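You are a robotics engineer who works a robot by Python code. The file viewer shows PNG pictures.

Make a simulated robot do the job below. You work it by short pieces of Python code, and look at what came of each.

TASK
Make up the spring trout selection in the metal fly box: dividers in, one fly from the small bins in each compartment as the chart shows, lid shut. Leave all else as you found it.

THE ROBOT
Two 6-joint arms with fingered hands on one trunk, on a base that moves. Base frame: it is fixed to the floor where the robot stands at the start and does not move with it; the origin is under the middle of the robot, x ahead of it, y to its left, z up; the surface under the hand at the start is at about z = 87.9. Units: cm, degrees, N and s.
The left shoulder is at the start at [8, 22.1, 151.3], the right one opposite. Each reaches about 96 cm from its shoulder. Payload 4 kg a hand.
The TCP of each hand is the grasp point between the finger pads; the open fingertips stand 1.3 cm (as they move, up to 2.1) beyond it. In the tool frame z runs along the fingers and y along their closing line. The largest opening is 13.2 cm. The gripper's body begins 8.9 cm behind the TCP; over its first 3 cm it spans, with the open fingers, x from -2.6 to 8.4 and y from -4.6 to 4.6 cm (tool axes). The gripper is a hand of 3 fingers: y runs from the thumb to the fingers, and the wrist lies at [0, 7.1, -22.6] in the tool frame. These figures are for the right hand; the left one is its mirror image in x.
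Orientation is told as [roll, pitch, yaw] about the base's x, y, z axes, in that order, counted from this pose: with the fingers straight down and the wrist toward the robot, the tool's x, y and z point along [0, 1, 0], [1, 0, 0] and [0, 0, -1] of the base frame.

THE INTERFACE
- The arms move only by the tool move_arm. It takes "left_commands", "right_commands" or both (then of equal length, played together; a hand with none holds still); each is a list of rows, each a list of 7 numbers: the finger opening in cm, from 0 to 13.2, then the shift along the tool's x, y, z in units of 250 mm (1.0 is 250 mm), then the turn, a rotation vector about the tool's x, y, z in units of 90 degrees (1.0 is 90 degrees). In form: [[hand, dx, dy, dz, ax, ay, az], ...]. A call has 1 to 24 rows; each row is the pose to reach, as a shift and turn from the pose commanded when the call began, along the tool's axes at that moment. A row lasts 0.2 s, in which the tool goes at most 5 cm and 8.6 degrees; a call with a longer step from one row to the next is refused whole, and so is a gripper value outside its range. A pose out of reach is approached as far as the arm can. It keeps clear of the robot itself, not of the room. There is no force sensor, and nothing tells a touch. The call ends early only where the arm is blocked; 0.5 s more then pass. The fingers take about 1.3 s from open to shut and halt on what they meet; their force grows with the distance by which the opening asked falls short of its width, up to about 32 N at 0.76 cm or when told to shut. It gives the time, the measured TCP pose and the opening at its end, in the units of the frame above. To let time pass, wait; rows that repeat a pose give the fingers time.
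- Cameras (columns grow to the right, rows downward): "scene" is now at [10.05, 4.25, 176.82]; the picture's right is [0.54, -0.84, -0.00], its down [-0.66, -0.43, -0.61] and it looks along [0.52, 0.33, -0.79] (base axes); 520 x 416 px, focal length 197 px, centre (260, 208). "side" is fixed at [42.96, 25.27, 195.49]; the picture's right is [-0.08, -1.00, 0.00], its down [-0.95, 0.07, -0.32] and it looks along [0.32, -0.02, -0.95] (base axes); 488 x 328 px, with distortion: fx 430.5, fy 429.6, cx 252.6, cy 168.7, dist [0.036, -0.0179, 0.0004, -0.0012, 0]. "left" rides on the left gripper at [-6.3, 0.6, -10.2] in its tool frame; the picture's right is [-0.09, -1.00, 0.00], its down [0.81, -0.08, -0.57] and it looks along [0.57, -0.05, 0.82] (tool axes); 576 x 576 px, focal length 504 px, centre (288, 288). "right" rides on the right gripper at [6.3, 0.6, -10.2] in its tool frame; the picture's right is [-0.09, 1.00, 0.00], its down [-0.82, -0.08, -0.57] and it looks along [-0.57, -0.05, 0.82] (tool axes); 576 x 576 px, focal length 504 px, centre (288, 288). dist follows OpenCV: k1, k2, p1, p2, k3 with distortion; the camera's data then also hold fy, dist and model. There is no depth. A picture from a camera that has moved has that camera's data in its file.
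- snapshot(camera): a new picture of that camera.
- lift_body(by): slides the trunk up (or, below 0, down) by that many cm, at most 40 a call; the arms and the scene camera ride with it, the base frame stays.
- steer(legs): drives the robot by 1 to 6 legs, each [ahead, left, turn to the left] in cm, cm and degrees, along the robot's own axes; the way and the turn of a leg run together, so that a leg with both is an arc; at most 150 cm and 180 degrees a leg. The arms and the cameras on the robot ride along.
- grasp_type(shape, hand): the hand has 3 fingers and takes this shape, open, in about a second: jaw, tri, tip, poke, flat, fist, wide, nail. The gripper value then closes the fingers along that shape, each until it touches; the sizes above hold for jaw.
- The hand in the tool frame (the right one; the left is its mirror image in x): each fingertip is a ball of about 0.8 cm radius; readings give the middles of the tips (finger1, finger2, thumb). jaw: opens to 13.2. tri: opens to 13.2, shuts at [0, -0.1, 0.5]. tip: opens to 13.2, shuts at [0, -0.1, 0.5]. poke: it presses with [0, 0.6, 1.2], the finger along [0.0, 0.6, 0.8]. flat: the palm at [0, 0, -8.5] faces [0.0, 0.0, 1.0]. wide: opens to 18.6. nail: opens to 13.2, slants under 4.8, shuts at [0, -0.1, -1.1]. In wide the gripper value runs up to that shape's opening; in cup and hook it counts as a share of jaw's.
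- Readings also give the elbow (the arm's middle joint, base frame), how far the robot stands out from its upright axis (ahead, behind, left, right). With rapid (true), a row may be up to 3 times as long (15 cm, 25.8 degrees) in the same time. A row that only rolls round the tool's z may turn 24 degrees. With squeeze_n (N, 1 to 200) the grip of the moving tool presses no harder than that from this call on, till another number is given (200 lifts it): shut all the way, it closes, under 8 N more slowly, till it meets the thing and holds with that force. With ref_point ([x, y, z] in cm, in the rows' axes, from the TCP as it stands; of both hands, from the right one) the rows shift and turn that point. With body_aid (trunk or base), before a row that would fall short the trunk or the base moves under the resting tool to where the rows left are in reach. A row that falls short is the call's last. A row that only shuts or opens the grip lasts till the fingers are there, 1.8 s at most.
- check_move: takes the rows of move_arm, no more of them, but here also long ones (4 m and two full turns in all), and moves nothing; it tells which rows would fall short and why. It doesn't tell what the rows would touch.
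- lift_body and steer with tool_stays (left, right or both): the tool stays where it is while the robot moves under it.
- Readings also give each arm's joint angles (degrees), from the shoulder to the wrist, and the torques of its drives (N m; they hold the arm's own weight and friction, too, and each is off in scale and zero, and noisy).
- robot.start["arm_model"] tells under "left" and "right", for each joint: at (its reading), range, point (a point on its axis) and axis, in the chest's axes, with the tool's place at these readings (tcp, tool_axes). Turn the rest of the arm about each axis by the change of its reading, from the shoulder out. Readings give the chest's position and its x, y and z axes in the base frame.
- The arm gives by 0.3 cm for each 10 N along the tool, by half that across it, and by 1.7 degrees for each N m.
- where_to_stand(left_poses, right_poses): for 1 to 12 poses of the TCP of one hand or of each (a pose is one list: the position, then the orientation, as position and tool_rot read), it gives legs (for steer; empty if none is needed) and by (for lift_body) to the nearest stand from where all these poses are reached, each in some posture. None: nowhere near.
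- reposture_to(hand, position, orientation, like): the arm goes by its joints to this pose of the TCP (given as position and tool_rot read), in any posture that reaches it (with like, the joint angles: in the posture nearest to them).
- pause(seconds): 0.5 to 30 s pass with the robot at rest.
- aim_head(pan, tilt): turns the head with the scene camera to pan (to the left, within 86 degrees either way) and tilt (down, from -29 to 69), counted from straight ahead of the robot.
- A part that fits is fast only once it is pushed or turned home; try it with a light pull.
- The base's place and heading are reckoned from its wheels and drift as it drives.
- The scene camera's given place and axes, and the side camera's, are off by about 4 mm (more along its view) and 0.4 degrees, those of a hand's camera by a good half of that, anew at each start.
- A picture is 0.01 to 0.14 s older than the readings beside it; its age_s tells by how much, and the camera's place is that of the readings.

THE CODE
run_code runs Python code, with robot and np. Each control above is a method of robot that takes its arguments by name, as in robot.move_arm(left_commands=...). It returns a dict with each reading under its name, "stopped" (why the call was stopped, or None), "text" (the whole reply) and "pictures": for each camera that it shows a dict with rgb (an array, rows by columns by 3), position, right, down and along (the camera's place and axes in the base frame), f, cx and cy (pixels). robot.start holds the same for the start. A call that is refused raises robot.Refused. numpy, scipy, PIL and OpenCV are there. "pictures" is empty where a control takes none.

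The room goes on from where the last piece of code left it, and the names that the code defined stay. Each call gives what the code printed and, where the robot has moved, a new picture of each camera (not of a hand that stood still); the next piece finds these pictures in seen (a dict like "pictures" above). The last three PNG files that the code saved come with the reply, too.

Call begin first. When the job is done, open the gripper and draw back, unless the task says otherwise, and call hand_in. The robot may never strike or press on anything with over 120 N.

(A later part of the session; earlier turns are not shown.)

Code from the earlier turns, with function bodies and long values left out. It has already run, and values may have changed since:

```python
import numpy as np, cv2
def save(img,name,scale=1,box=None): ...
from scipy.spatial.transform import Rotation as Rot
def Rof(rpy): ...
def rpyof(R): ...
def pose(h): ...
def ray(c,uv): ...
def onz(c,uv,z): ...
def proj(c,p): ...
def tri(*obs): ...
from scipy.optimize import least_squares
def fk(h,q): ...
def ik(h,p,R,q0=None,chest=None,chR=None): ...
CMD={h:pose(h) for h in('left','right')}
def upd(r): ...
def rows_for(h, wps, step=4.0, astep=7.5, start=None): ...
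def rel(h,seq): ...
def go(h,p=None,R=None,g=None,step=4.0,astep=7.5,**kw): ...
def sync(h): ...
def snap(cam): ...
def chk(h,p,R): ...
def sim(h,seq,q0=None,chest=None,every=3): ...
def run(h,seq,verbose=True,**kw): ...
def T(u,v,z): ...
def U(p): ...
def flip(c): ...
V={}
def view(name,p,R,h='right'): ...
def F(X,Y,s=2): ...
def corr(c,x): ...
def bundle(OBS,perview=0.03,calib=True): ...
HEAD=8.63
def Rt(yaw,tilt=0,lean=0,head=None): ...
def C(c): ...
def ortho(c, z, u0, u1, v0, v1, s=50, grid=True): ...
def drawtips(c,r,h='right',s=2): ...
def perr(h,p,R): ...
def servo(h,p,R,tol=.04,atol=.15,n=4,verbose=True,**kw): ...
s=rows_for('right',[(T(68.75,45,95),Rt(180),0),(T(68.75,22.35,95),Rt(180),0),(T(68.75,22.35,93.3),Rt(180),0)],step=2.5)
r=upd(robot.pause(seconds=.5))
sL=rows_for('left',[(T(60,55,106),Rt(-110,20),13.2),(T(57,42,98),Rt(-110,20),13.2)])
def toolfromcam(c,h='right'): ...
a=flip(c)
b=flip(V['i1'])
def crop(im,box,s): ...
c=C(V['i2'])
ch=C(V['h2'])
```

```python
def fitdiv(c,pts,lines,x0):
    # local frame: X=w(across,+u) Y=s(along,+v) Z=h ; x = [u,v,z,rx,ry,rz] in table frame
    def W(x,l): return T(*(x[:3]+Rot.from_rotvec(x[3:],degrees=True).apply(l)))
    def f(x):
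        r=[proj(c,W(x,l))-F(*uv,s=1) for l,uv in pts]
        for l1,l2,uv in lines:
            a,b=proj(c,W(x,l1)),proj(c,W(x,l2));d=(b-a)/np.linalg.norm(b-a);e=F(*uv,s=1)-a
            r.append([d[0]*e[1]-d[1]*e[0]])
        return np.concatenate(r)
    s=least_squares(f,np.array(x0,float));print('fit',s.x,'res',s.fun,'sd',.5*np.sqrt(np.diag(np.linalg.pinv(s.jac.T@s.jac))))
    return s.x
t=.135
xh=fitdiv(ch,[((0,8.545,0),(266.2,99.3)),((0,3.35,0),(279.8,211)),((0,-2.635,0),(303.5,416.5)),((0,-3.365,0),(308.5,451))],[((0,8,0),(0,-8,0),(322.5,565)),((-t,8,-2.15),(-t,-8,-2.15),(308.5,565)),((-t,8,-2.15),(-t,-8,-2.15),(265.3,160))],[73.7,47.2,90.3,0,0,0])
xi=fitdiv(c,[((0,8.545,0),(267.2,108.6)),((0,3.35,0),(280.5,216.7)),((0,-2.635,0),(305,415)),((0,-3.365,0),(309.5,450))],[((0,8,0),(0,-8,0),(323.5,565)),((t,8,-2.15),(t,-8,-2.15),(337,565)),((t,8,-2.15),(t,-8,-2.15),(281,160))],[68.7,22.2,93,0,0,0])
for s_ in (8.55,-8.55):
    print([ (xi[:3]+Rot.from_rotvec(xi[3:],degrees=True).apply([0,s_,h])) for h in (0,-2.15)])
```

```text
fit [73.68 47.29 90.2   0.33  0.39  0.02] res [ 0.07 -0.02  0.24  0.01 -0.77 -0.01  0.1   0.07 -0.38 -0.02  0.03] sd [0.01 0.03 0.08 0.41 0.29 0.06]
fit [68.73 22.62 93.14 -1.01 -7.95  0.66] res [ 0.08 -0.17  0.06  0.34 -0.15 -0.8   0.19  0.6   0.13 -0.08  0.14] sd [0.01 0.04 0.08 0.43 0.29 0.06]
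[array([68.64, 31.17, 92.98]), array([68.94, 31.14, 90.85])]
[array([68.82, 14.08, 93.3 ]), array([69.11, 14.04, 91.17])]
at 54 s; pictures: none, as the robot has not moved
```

```python
RH=lambda: Rot.from_euler('z',HEAD,degrees=True).as_matrix()
def correct(h,cur,tgt,rv,step=.3,astep=2,**kw):
    # move held object: point cur (table frame) -> tgt, rotated by rv (table frame)
    Q=Rot.from_rotvec(RH()@np.array(rv,float),degrees=True).as_matrix()
    p,R=CMD[h]
    return go(h,T(*tgt)+Q@(p-T(*cur)),Q@R,step=step,astep=astep,**kw)
r=correct('right',[68.73,22.57,93.17],[68.75,22.28,93.05],[0.8,7.5,-0.6])
V['i3']=c=snap('right');a=flip(c)
save(np.hstack([crop(a,(245,95,315,260),6),crop(a,(280,400,350,570),6)[:990]]),'a.png');save(ortho(C(c),90.45,61,77,15,33,60),'b.png')
print(r['right_fingertips'])
```

```text
right pos [64.61 32.12 93.17] rot [-0.6, -7.4, -171.5] grip 0.04 err [-0.09 -0.01 -0.  ] 0.48 q [ -19.   -5.    0.   96.  -11.  -60. -158.] t 54.7
[[1.19, 0.66, 0.49], [-1.25, 0.69, 0.53], [0.05, -0.62, 0.3]]
at 55 s; pictures: scene, right, side, a.png, b.png
```

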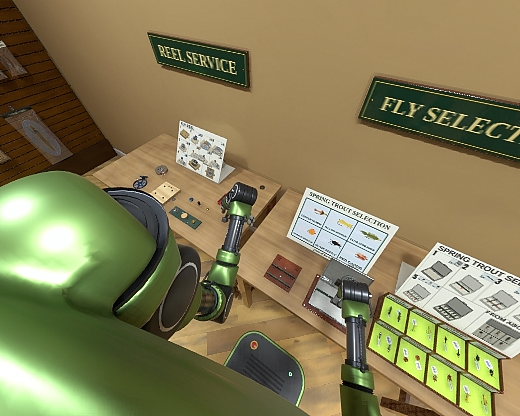

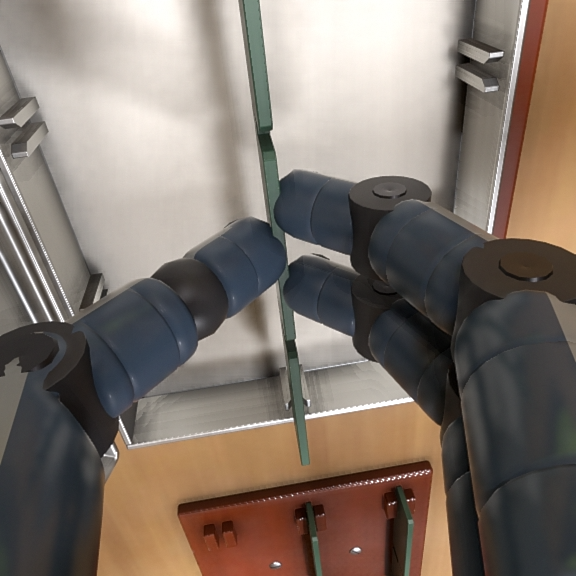

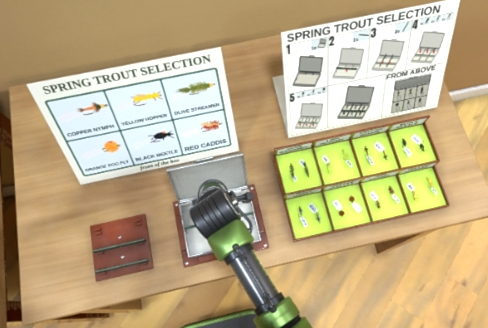

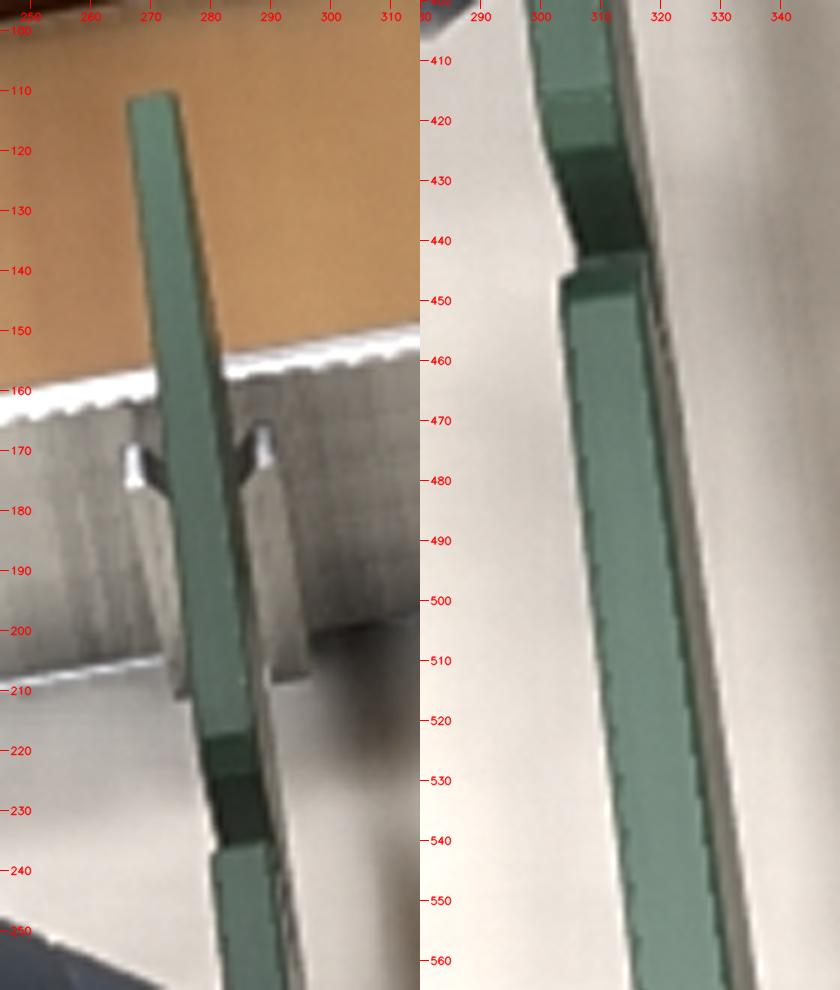

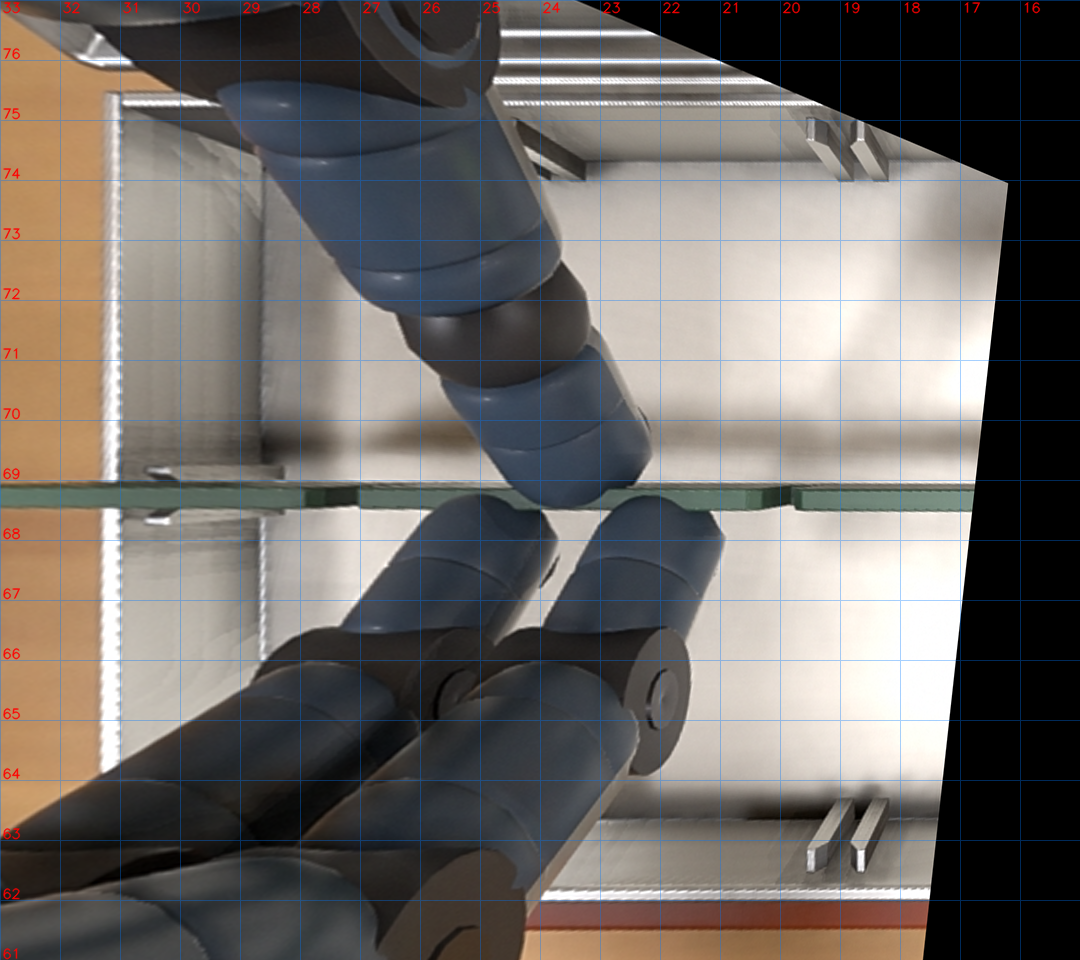

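```python
c=C(V['i3'])
xi=fitdiv(c,[((0,8.545,0),(270.2,110.4)),((0,3.35,0),(282.5,217.5)),((0,-2.635,0),(306,415)),((0,-3.365,0),(310,449.3))],[((0,8,0),(0,-8,0),(323.5,565)),((t,8,-2.15),(t,-8,-2.15),(336,565)),((t,8,-2.15),(t,-8,-2.15),(282.5,160))],[68.7,22.2,93,0,0,0])
for s_ in (8.55,-8.55):
    print([ (xi[:3]+Rot.from_rotvec(xi[3:],degrees=True).apply([0,s_,h])) for h in (0,-2.15)])
```

```text
fit [68.83 22.18 92.96 -0.6   0.06 -0.16] res [ 0.27 -0.14 -0.05  0.23  0.01 -0.49  0.06  0.37  0.17 -0.16  0.28] sd [0.01 0.04 0.08 0.44 0.29 0.06]
[array([68.85, 30.73, 92.87]), array([68.85, 30.71, 90.72])]
[array([68.8 , 13.63, 93.05]), array([68.8 , 13.61, 90.9 ])]
at 55 s; pictures: none, as the robot has not moved
```

```python
r=correct('right',[68.83,22.15,93.0],[68.76,22.17,91.7],[0.3,0,0.1],step=.3)
V['i4']=c=snap('right');a=flip(c)
save(np.hstack([crop(a,(245,85,315,250),6),crop(a,(280,400,350,570),6)[:990]]),'a.png');save(ortho(C(c),90.45,61,77,15,33,60),'b.png')
print(r['right_fingertips'],r['right_joint torques'])
```

```text
right pos [64.66 32.13 91.84] rot [-1.0, -7.8, -171.7] grip 0.04 err [ 0.04 -0.01 -0.03] 0.31 q [ -18.   -5.    0.   94.  -11.  -58. -157.] t 56.1
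[[1.2, 0.74, 0.34], [-1.25, 0.69, 0.53], [0.05, -0.62, 0.3]] [-1.45, 7.88, 1.58, 9.35, 0.15, 0.63, 0.4]
at 56 s; pictures: scene, right, side, a.png, b.png
```

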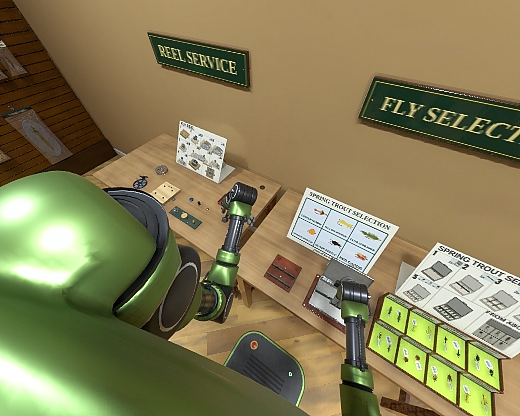

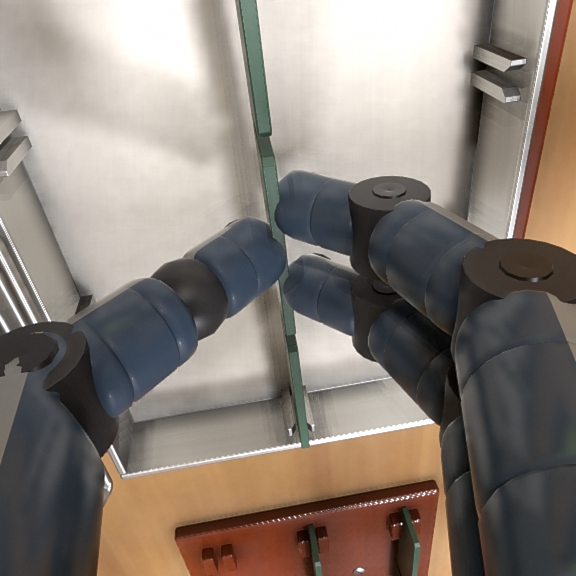

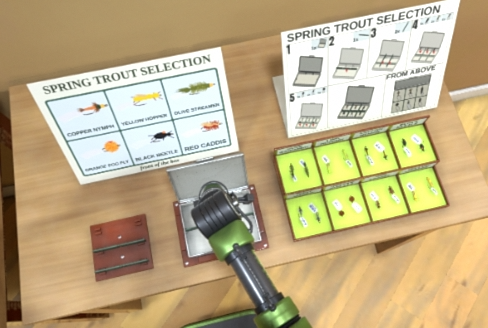

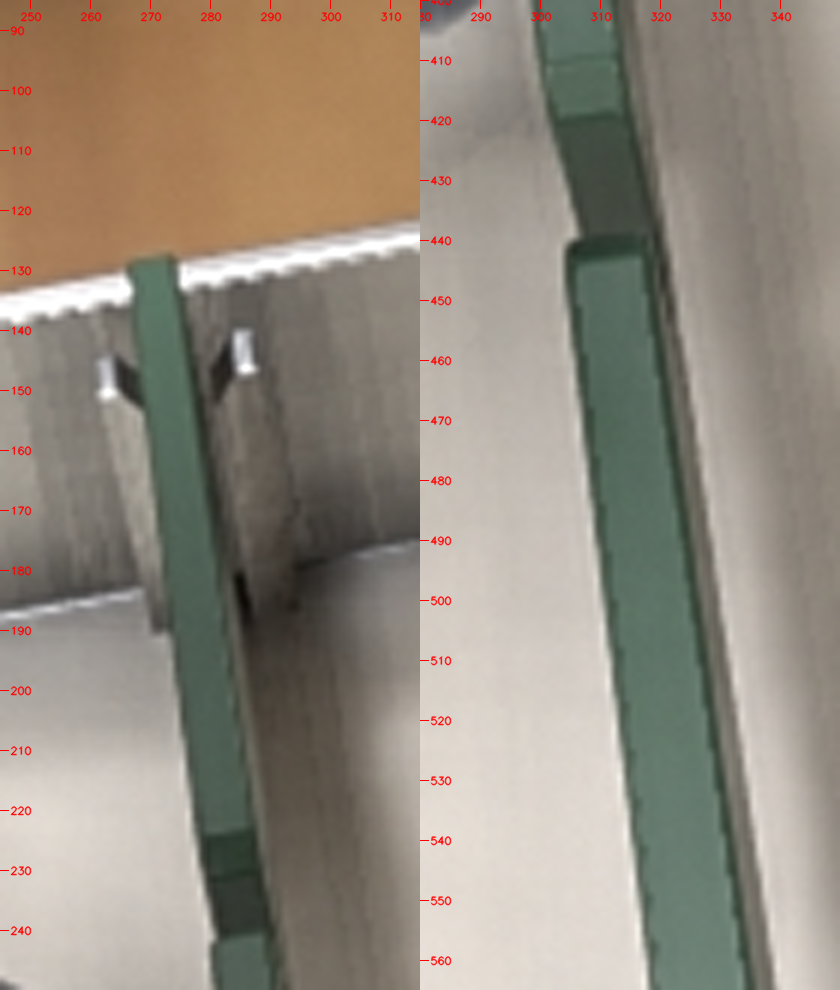

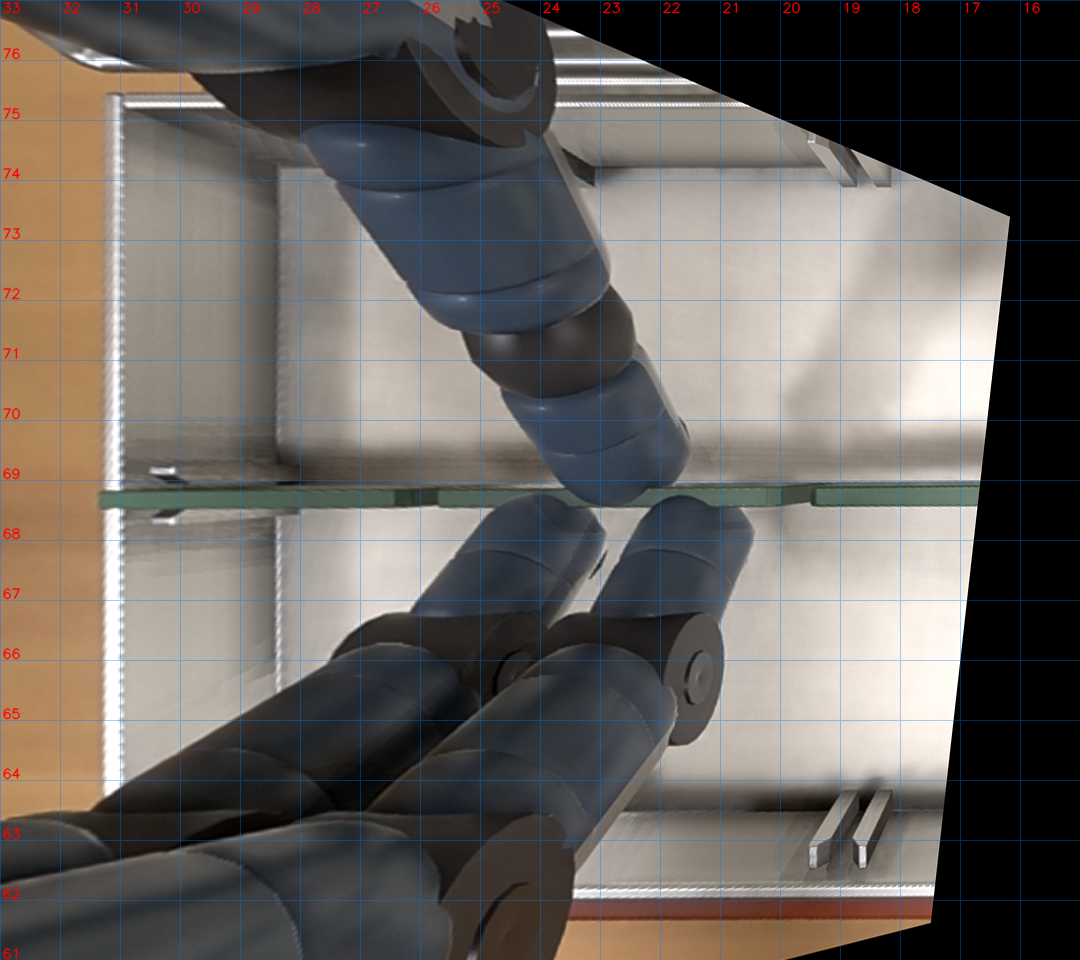

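```python
c=C(V['i4'])
xi=fitdiv(c,[((0,8.545,0),(270.2,127.8)),((0,3.35,0),(283,223.7)),((0,-2.635,0),(306.5,410)),((0,-3.365,0),(311.3,443))],[((0,8,0),(0,-8,0),(326.7,565)),((t,8,-2.15),(t,-8,-2.15),(339.5,565)),((t,8,-2.15),(t,-8,-2.15),(287,215))],[68.7,22.2,93,0,0,0])
for s_ in (8.55,-8.55):
    print([ (xi[:3]+Rot.from_rotvec(xi[3:],degrees=True).apply([0,s_,h])) for h in (0,-2.15)])
save(crop(snap('side')['rgb'],(165,165,285,275),8),'a.png')
```

```text
fit [68.78 22.24 91.66 -5.16  0.54  0.62] res [ 0.4  -0.17  0.65  0.1  -0.34 -0.18  0.17  0.13  0.46 -0.62  1.06] sd [0.01 0.05 0.09 0.45 0.28 0.06]
[array([68.68, 30.75, 90.89]), array([68.66, 30.56, 88.75])]
[array([68.88, 13.72, 92.43]), array([68.86, 13.53, 90.29])]
at 56 s; pictures: a.png
```

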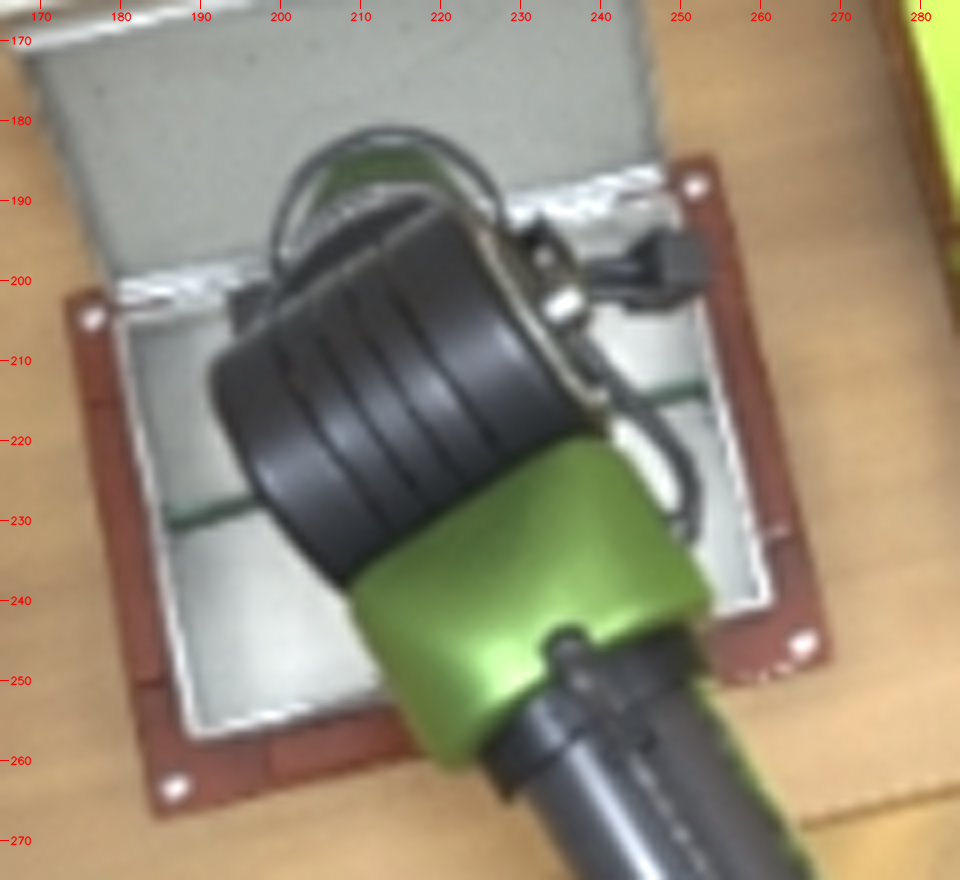

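```python
r=correct('right',[68.66,30.56,88.8],[68.68,30.76,88.8],[0,0,-0.5],step=.1)
r=correct('right',[68.68,30.76,88.8],[68.68,30.80,88.85],[3.5,0,0],step=.2,astep=1)
V['i5']=c=snap('right');a=flip(c)
save(np.hstack([crop(a,(245,85,315,250),6),crop(a,(280,400,350,570),6)[:990]]),'a.png');save(ortho(C(c),90.45,61,77,15,33,60),'b.png')
print(r['right_fingertips'],r['right_joint torques'])
```

```text
right pos [64.62 32.38 91.78] rot [-1.2, -7.4, -172.2] grip 0.04 err [ 0.08  0.05 -0.09] 0.18 q [ -19.   -5.    0.   94.  -12.  -58. -156.] t 57.1
right pos [64.58 32.31 91.37] rot [-4.5, -7.5, -171.6] grip 0.04 err [ 0.02  0.11 -0.03] 0.26 q [ -16.   -6.    0.   94.   -7.  -56. -159.] t 58.4
[[1.2, 0.74, 0.34], [-1.25, 0.69, 0.53], [0.05, -0.62, 0.3]] [-1.89, 7.55, 2.09, 9.24, 0.37, 0.86, 0.52]
at 58 s; pictures: scene, right, side, a.png, b.png
```

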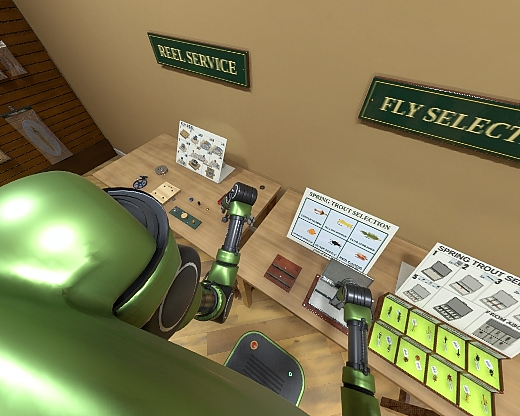

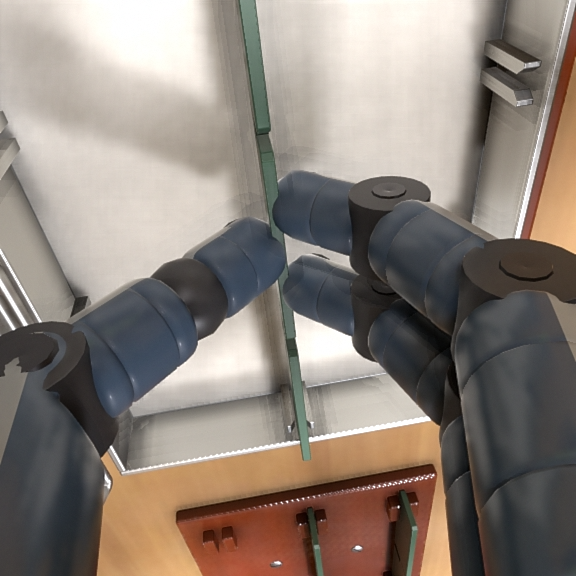

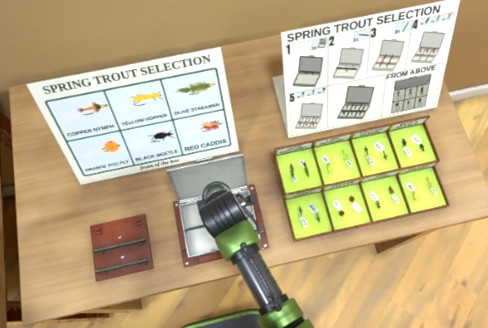

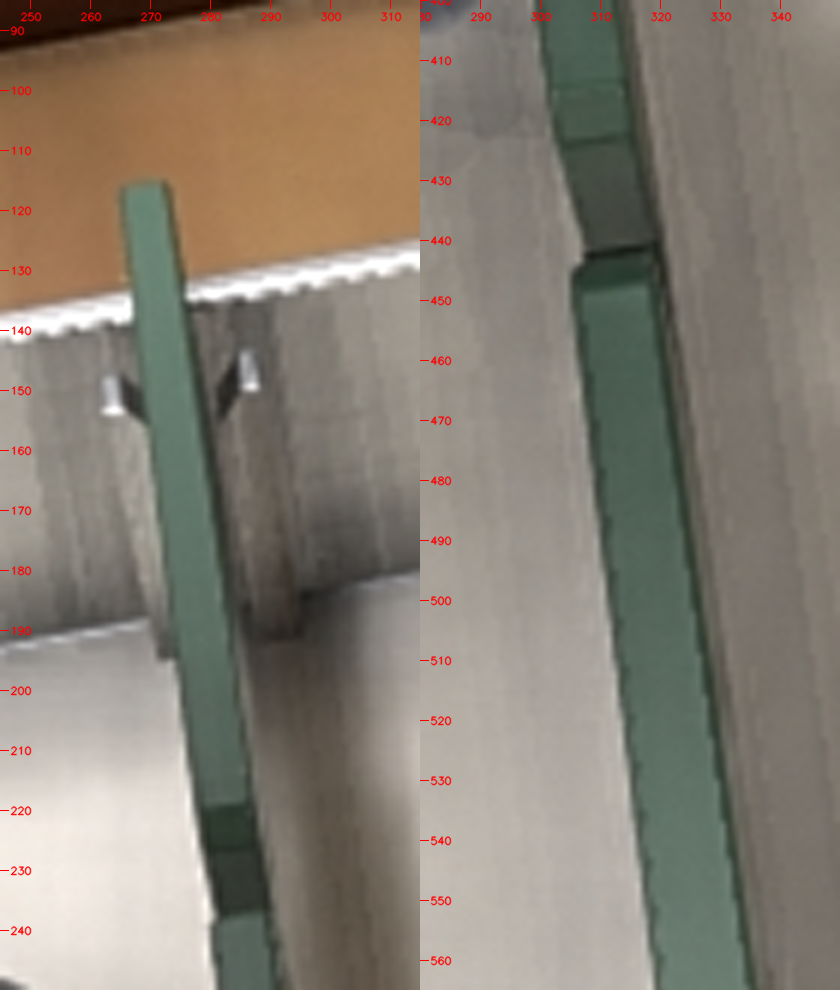

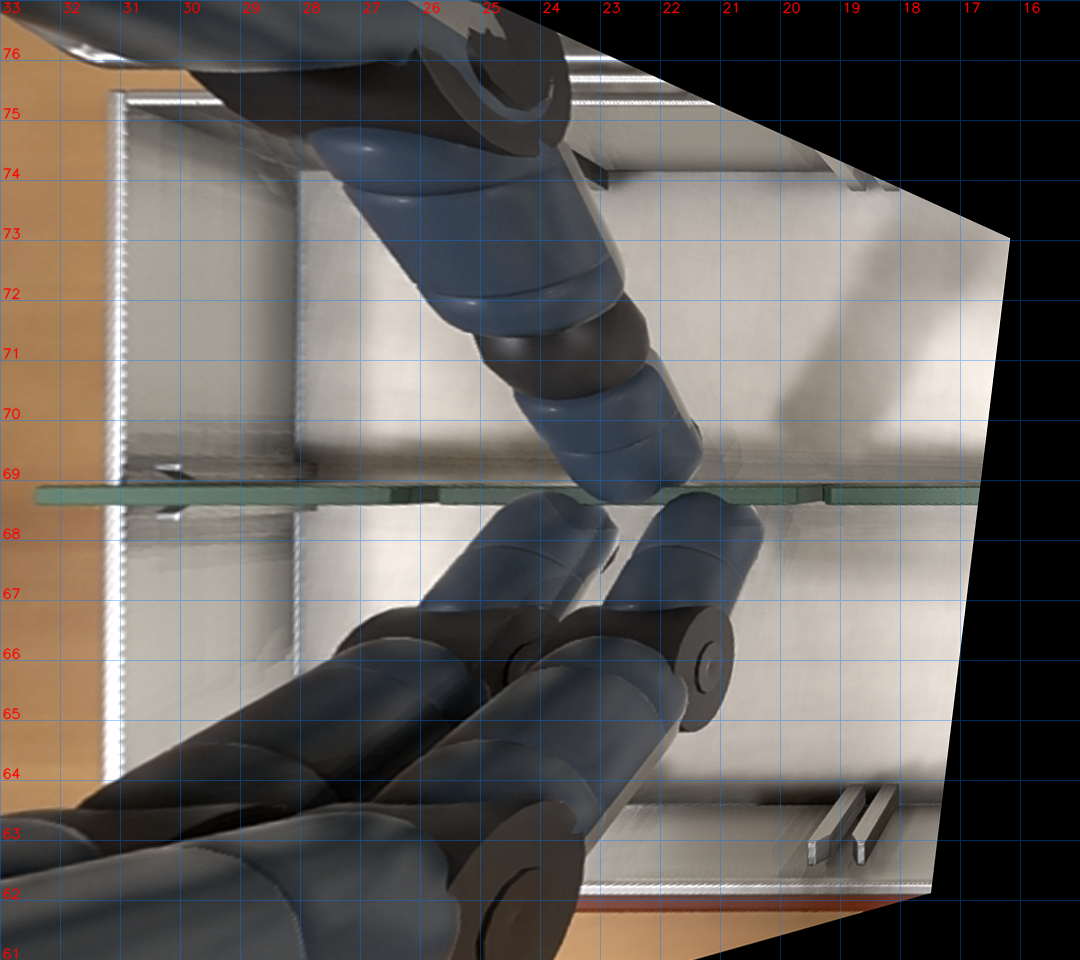

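```python
c=C(V['i5'])
xi=fitdiv(c,[((0,8.545,0),(269,115.2)),((0,3.35,0),(282.5,219)),((0,-2.635,0),(307.7,413.5)),((0,-3.365,0),(312,448))],[((0,8,0),(0,-8,0),(327.3,565)),((t,8,-2.15),(t,-8,-2.15),(336.3,565)),((t,8,-2.15),(t,-8,-2.15),(287,215))],[68.7,22.2,93,0,0,0])
for s_ in (8.55,-8.55):
    print([ (xi[:3]+Rot.from_rotvec(xi[3:],degrees=True).apply([0,s_,h])) for h in (0,-2.15)])
```

```text
fit [68.78 22.27 91.17  1.71  1.87 -0.1 ] res [ 0.11 -0.15  0.17  0.26 -0.04 -0.62 -0.08  0.49  0.06 -0.17  0.27] sd [0.01 0.05 0.08 0.44 0.28 0.06]
[array([68.8 , 30.81, 91.43]), array([68.73, 30.88, 89.28])]
[array([68.76, 13.72, 90.92]), array([68.69, 13.79, 88.77])]
at 58 s; pictures: none, as the robot has not moved
```

```python
r=correct('right',[68.78,22.27,91.2],[68.76,22.2,90.1],[-2.5,-1.5,0],step=.25,astep=1)
V['i6']=c=snap('right');a=flip(c)
save(np.hstack([crop(a,(245,85,315,250),6),crop(a,(280,400,350,570),6)[:990]]),'a.png');save(ortho(C(c),90.3,61,77,15,33,60),'b.png')
print(r['right_fingertips'],r['right_joint torques'])
```

```text
right pos [64.44 32.15 90.37] rot [-2.1, -6.0, -171.8] grip 0.05 err [-0.1   0.02  0.07] 0.31 q [ -18.   -6.    0.   92.  -11.  -54. -156.] t 60.0
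[[1.2, 0.74, 0.34], [-1.25, 0.69, 0.53], [0.05, -0.62, 0.3]] [-3.01, 7.41, 2.35, 8.13, 0.09, 0.71, 0.48]
at 60 s; pictures: scene, right, side, a.png, b.png
```

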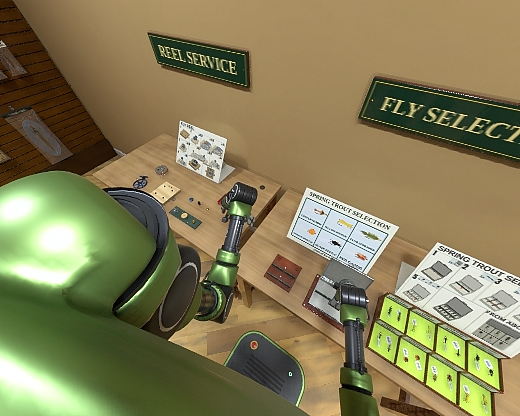

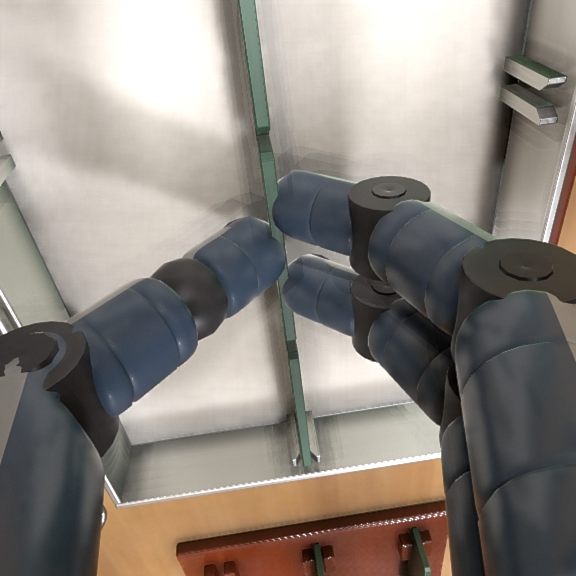

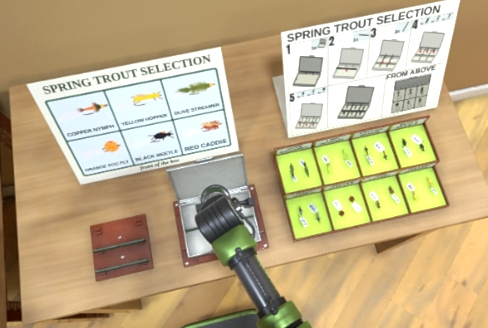

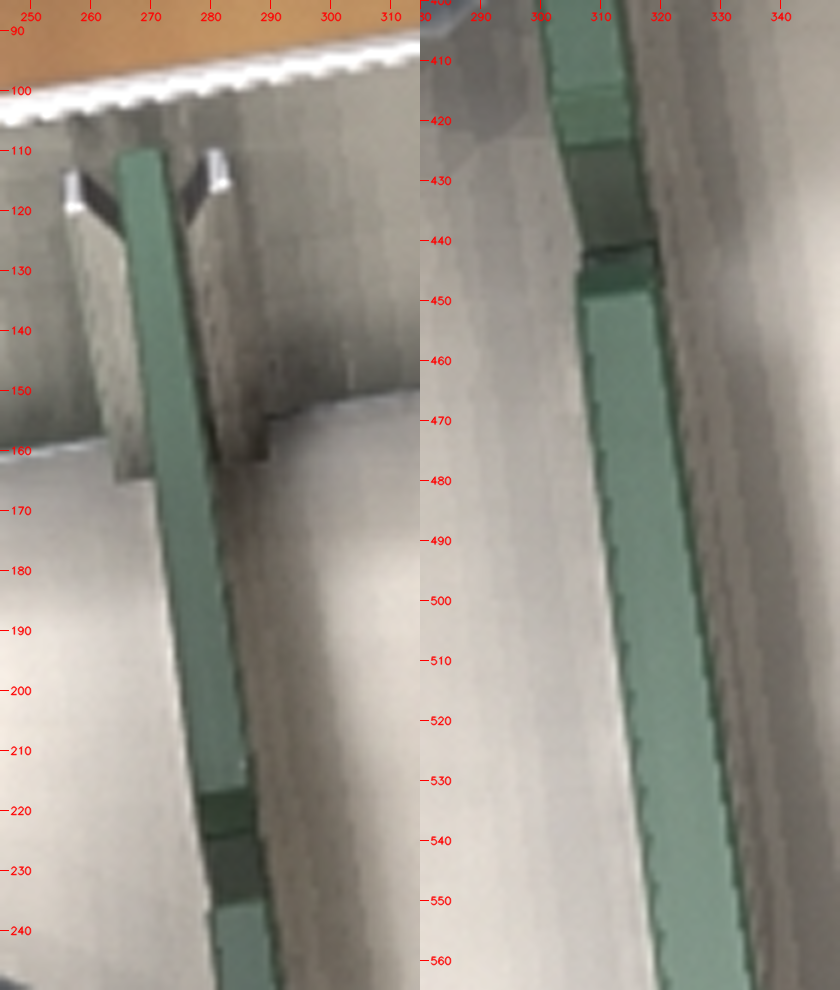

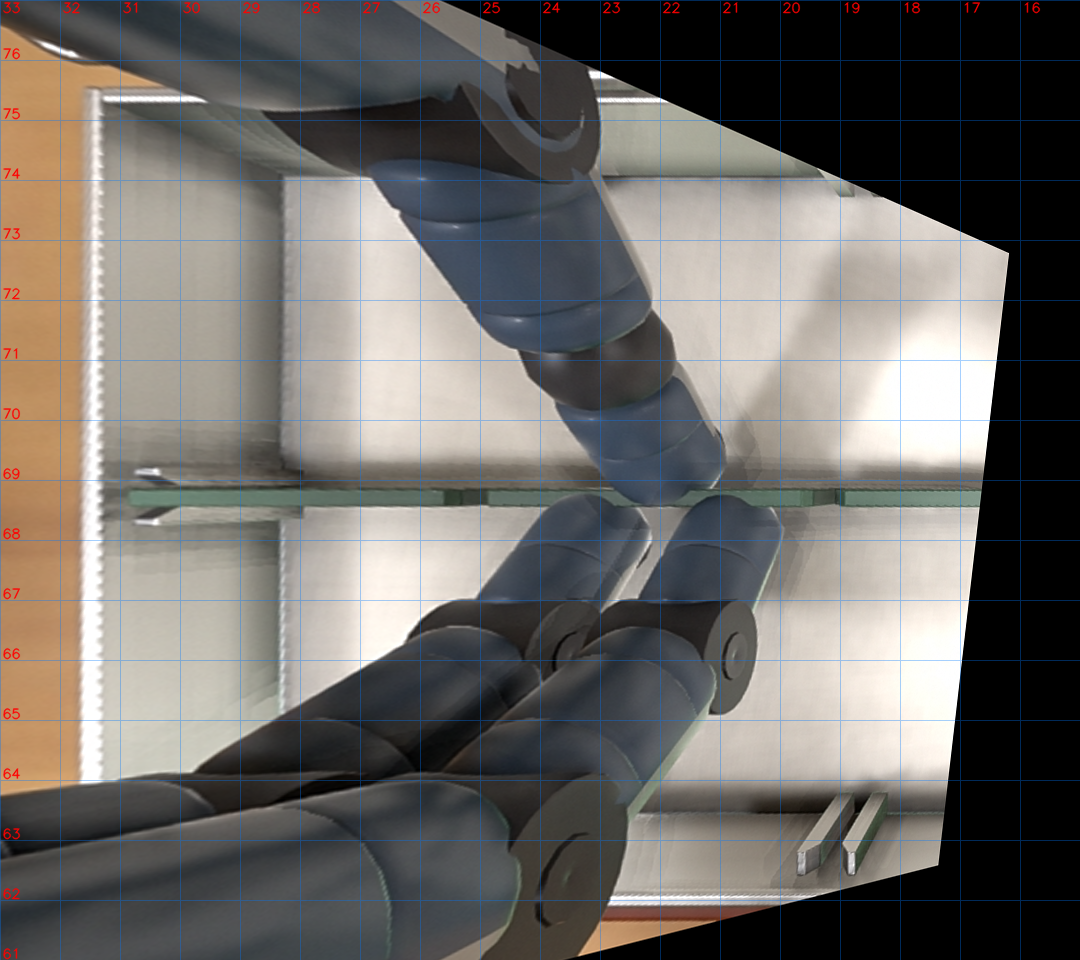

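```python
r=go('right',CMD['right'][0]+[0,0,-.2],step=.1);print(r['right_joint torques'])
r=go('right',g=1.8);r=upd(robot.pause(seconds=.5))
r=go('right',CMD['right'][0]+[0,0,3],step=1)
r=go('right',T(66,22,97),Rt(170))
r=go('right',g=6)
view('b5',T(63,21,97),Rt(100,0))
save(flip(V['b5']),'a.png',2);save(ortho(C(V['b5']),90.3,61,77,12,33,60),'b.png')
```

```text
right pos [64.48 32.16 90.35] rot [-2.1, -6.0, -171.8] grip 0.06 err [-0.06  0.03  0.25] 0.31 q [ -18.   -6.    0.   92.  -11.  -54. -156.] t 60.4
[-2.98, 6.56, 2.35, 6.86, 0.3, 0.82, 0.54]
right pos [64.53 32.26 90.06] rot [-2.1, -6.1, -171.9] grip 1.88 err [-0.01  0.13 -0.04] 0.23 q [ -18.   -6.    0.   91.  -12.  -53. -156.] t 61.6
right pos [64.61 32.   92.97] rot [-2.1, -6.1, -171.9] grip 1.91 err [ 0.07 -0.13 -0.13] 0.23 q [ -18.   -6.    0.   97.  -11.  -58. -157.] t 63.3
right pos [62.   31.64 96.92] rot [-0.3, 0.1, 178.9] grip 1.91 err [ 0.05 -0.01 -0.08] 0.42 q [ -24.  -12.    0.  108.  -24.  -63. -141.] t 64.3
right pos [62.01 31.64 96.91] rot [-0.2, 0.0, 178.9] grip 5.95 err [ 0.06 -0.01 -0.09] 0.34 q [ -24.  -12.    0.  108.  -24.  -63. -141.] t 65.3
right pos [59.17 30.15 96.89] rot [-0.1, -0.1, 108.7] grip 5.97 err [ 0.03 -0.07 -0.11] 0.16 q [ -30.   -5.    0.  102.  -39. -108.  -78.] t 67.8
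at 68 s; pictures: scene, right, side, a.png, b.png
```

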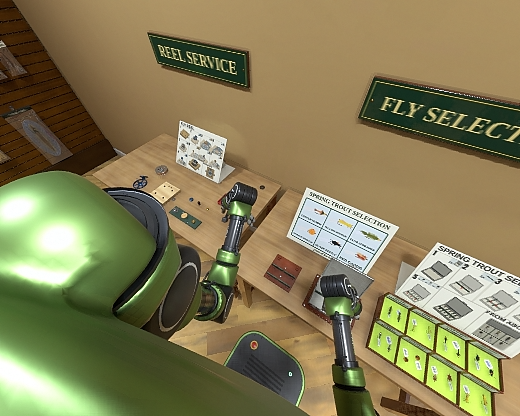

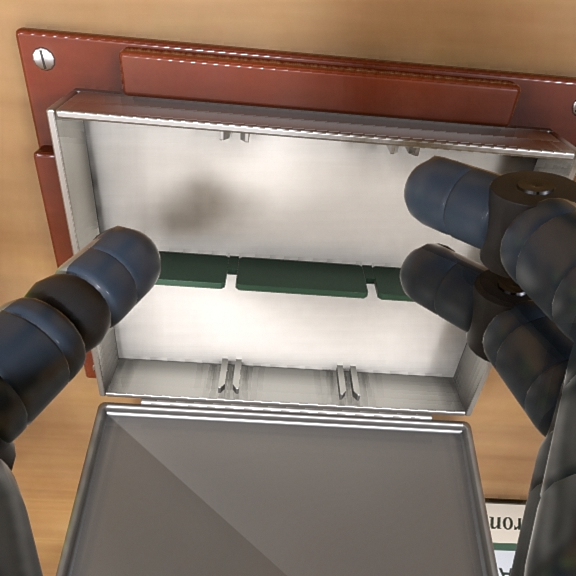

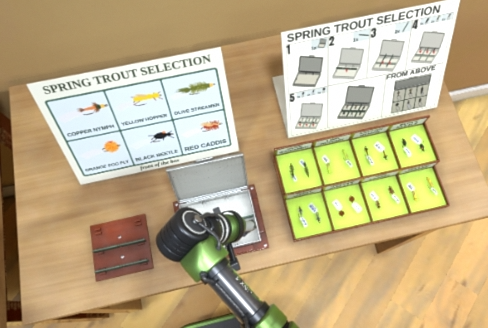

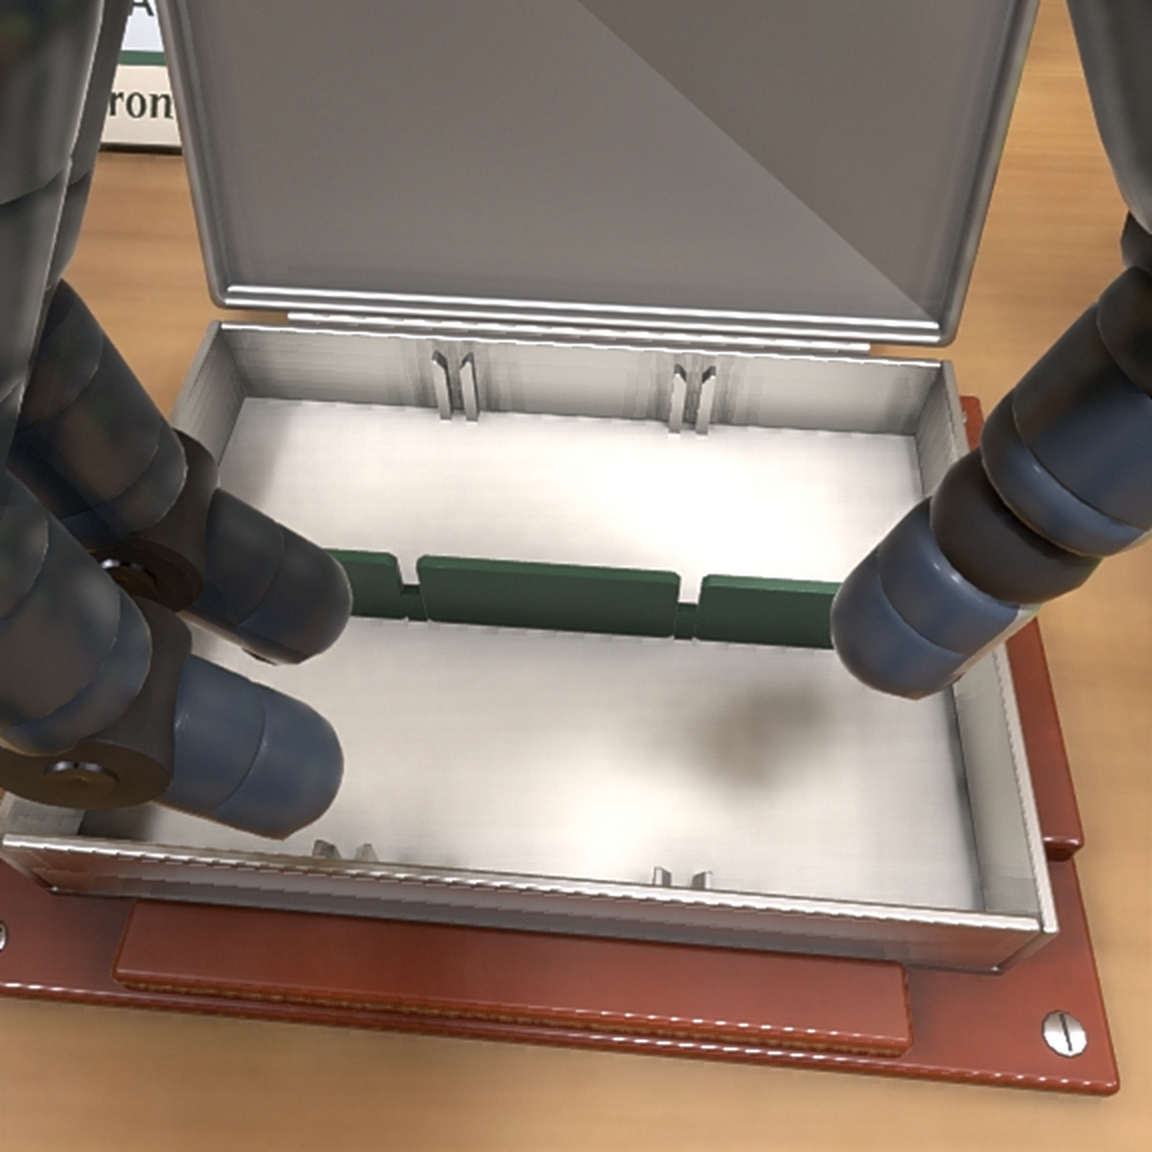

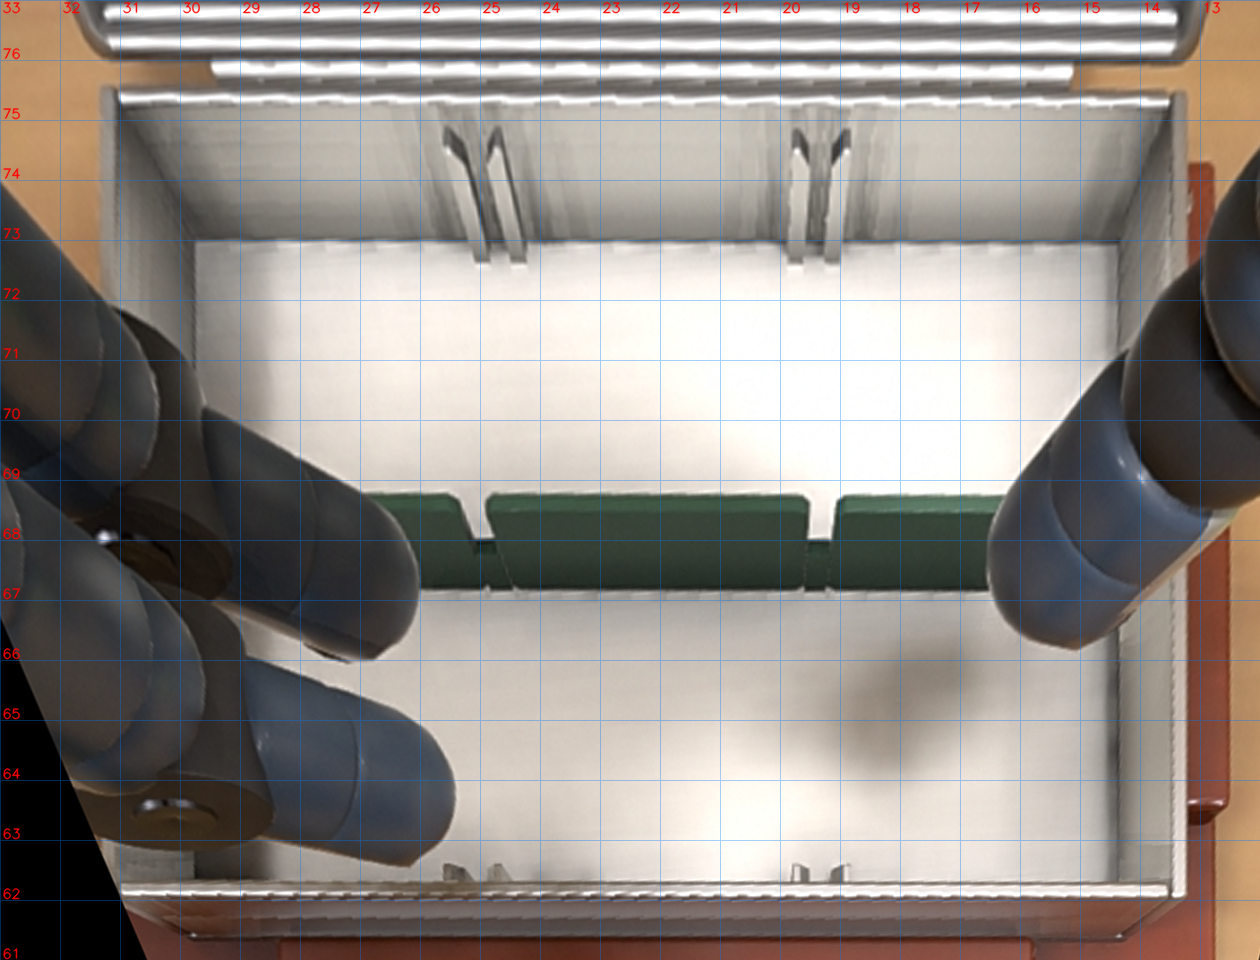

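```python
r=go('right',T(66,32,97),Rt(140),g=1.8)
r=go('right',T(68.75,47.15,95),Rt(180),g=1.8)
r=go('right',T(68.75,47.15,92.0),Rt(180),step=1)
r=go('right',T(68.75,47.15,90.0),Rt(180),step=.5)
r=upd(robot.pause(seconds=.5));print(r['right_fingertips'],U(pose('right')[0]))
V['h3']=c=snap('right');save(flip(c),'a.png',2);save(ortho(C(c),90.25,62,76,39,55,60),'b.png')
```

```text
right pos [60.38 41.67 97.07] rot [0.2, 0.0, 148.8] grip 1.8 err [-0.07  0.13  0.07] 0.26 q [ -42.    1.    0.   95.  -40.  -90. -100.] t 70.1
right pos [60.8  57.   95.01] rot [0.0, -0.3, -171.5] grip 1.8 err [-0.1   0.07  0.01] 0.33 q [ -50.   15.    0.   74.  -33.  -65. -121.] t 71.9
right pos [61.   57.06 91.99] rot [0.0, 0.0, -171.3] grip 1.8 err [ 0.1   0.13 -0.01] 0.07 q [ -50.   16.    0.   68.  -35.  -61. -118.] t 73.0
right pos [61.01 56.97 89.85] rot [0.2, 0.0, -171.1] grip 1.8 err [ 0.11  0.04 -0.15] 0.34 q [ -50.   16.    0.   63.  -36.  -58. -116.] t 74.1
[[1.13, 1.73, 0.45], [-1.15, 1.77, 0.41], [0.03, -1.81, 0.46]] [68.88 47.19 89.86]
at 75 s; pictures: scene, right, side, a.png, b.png
```

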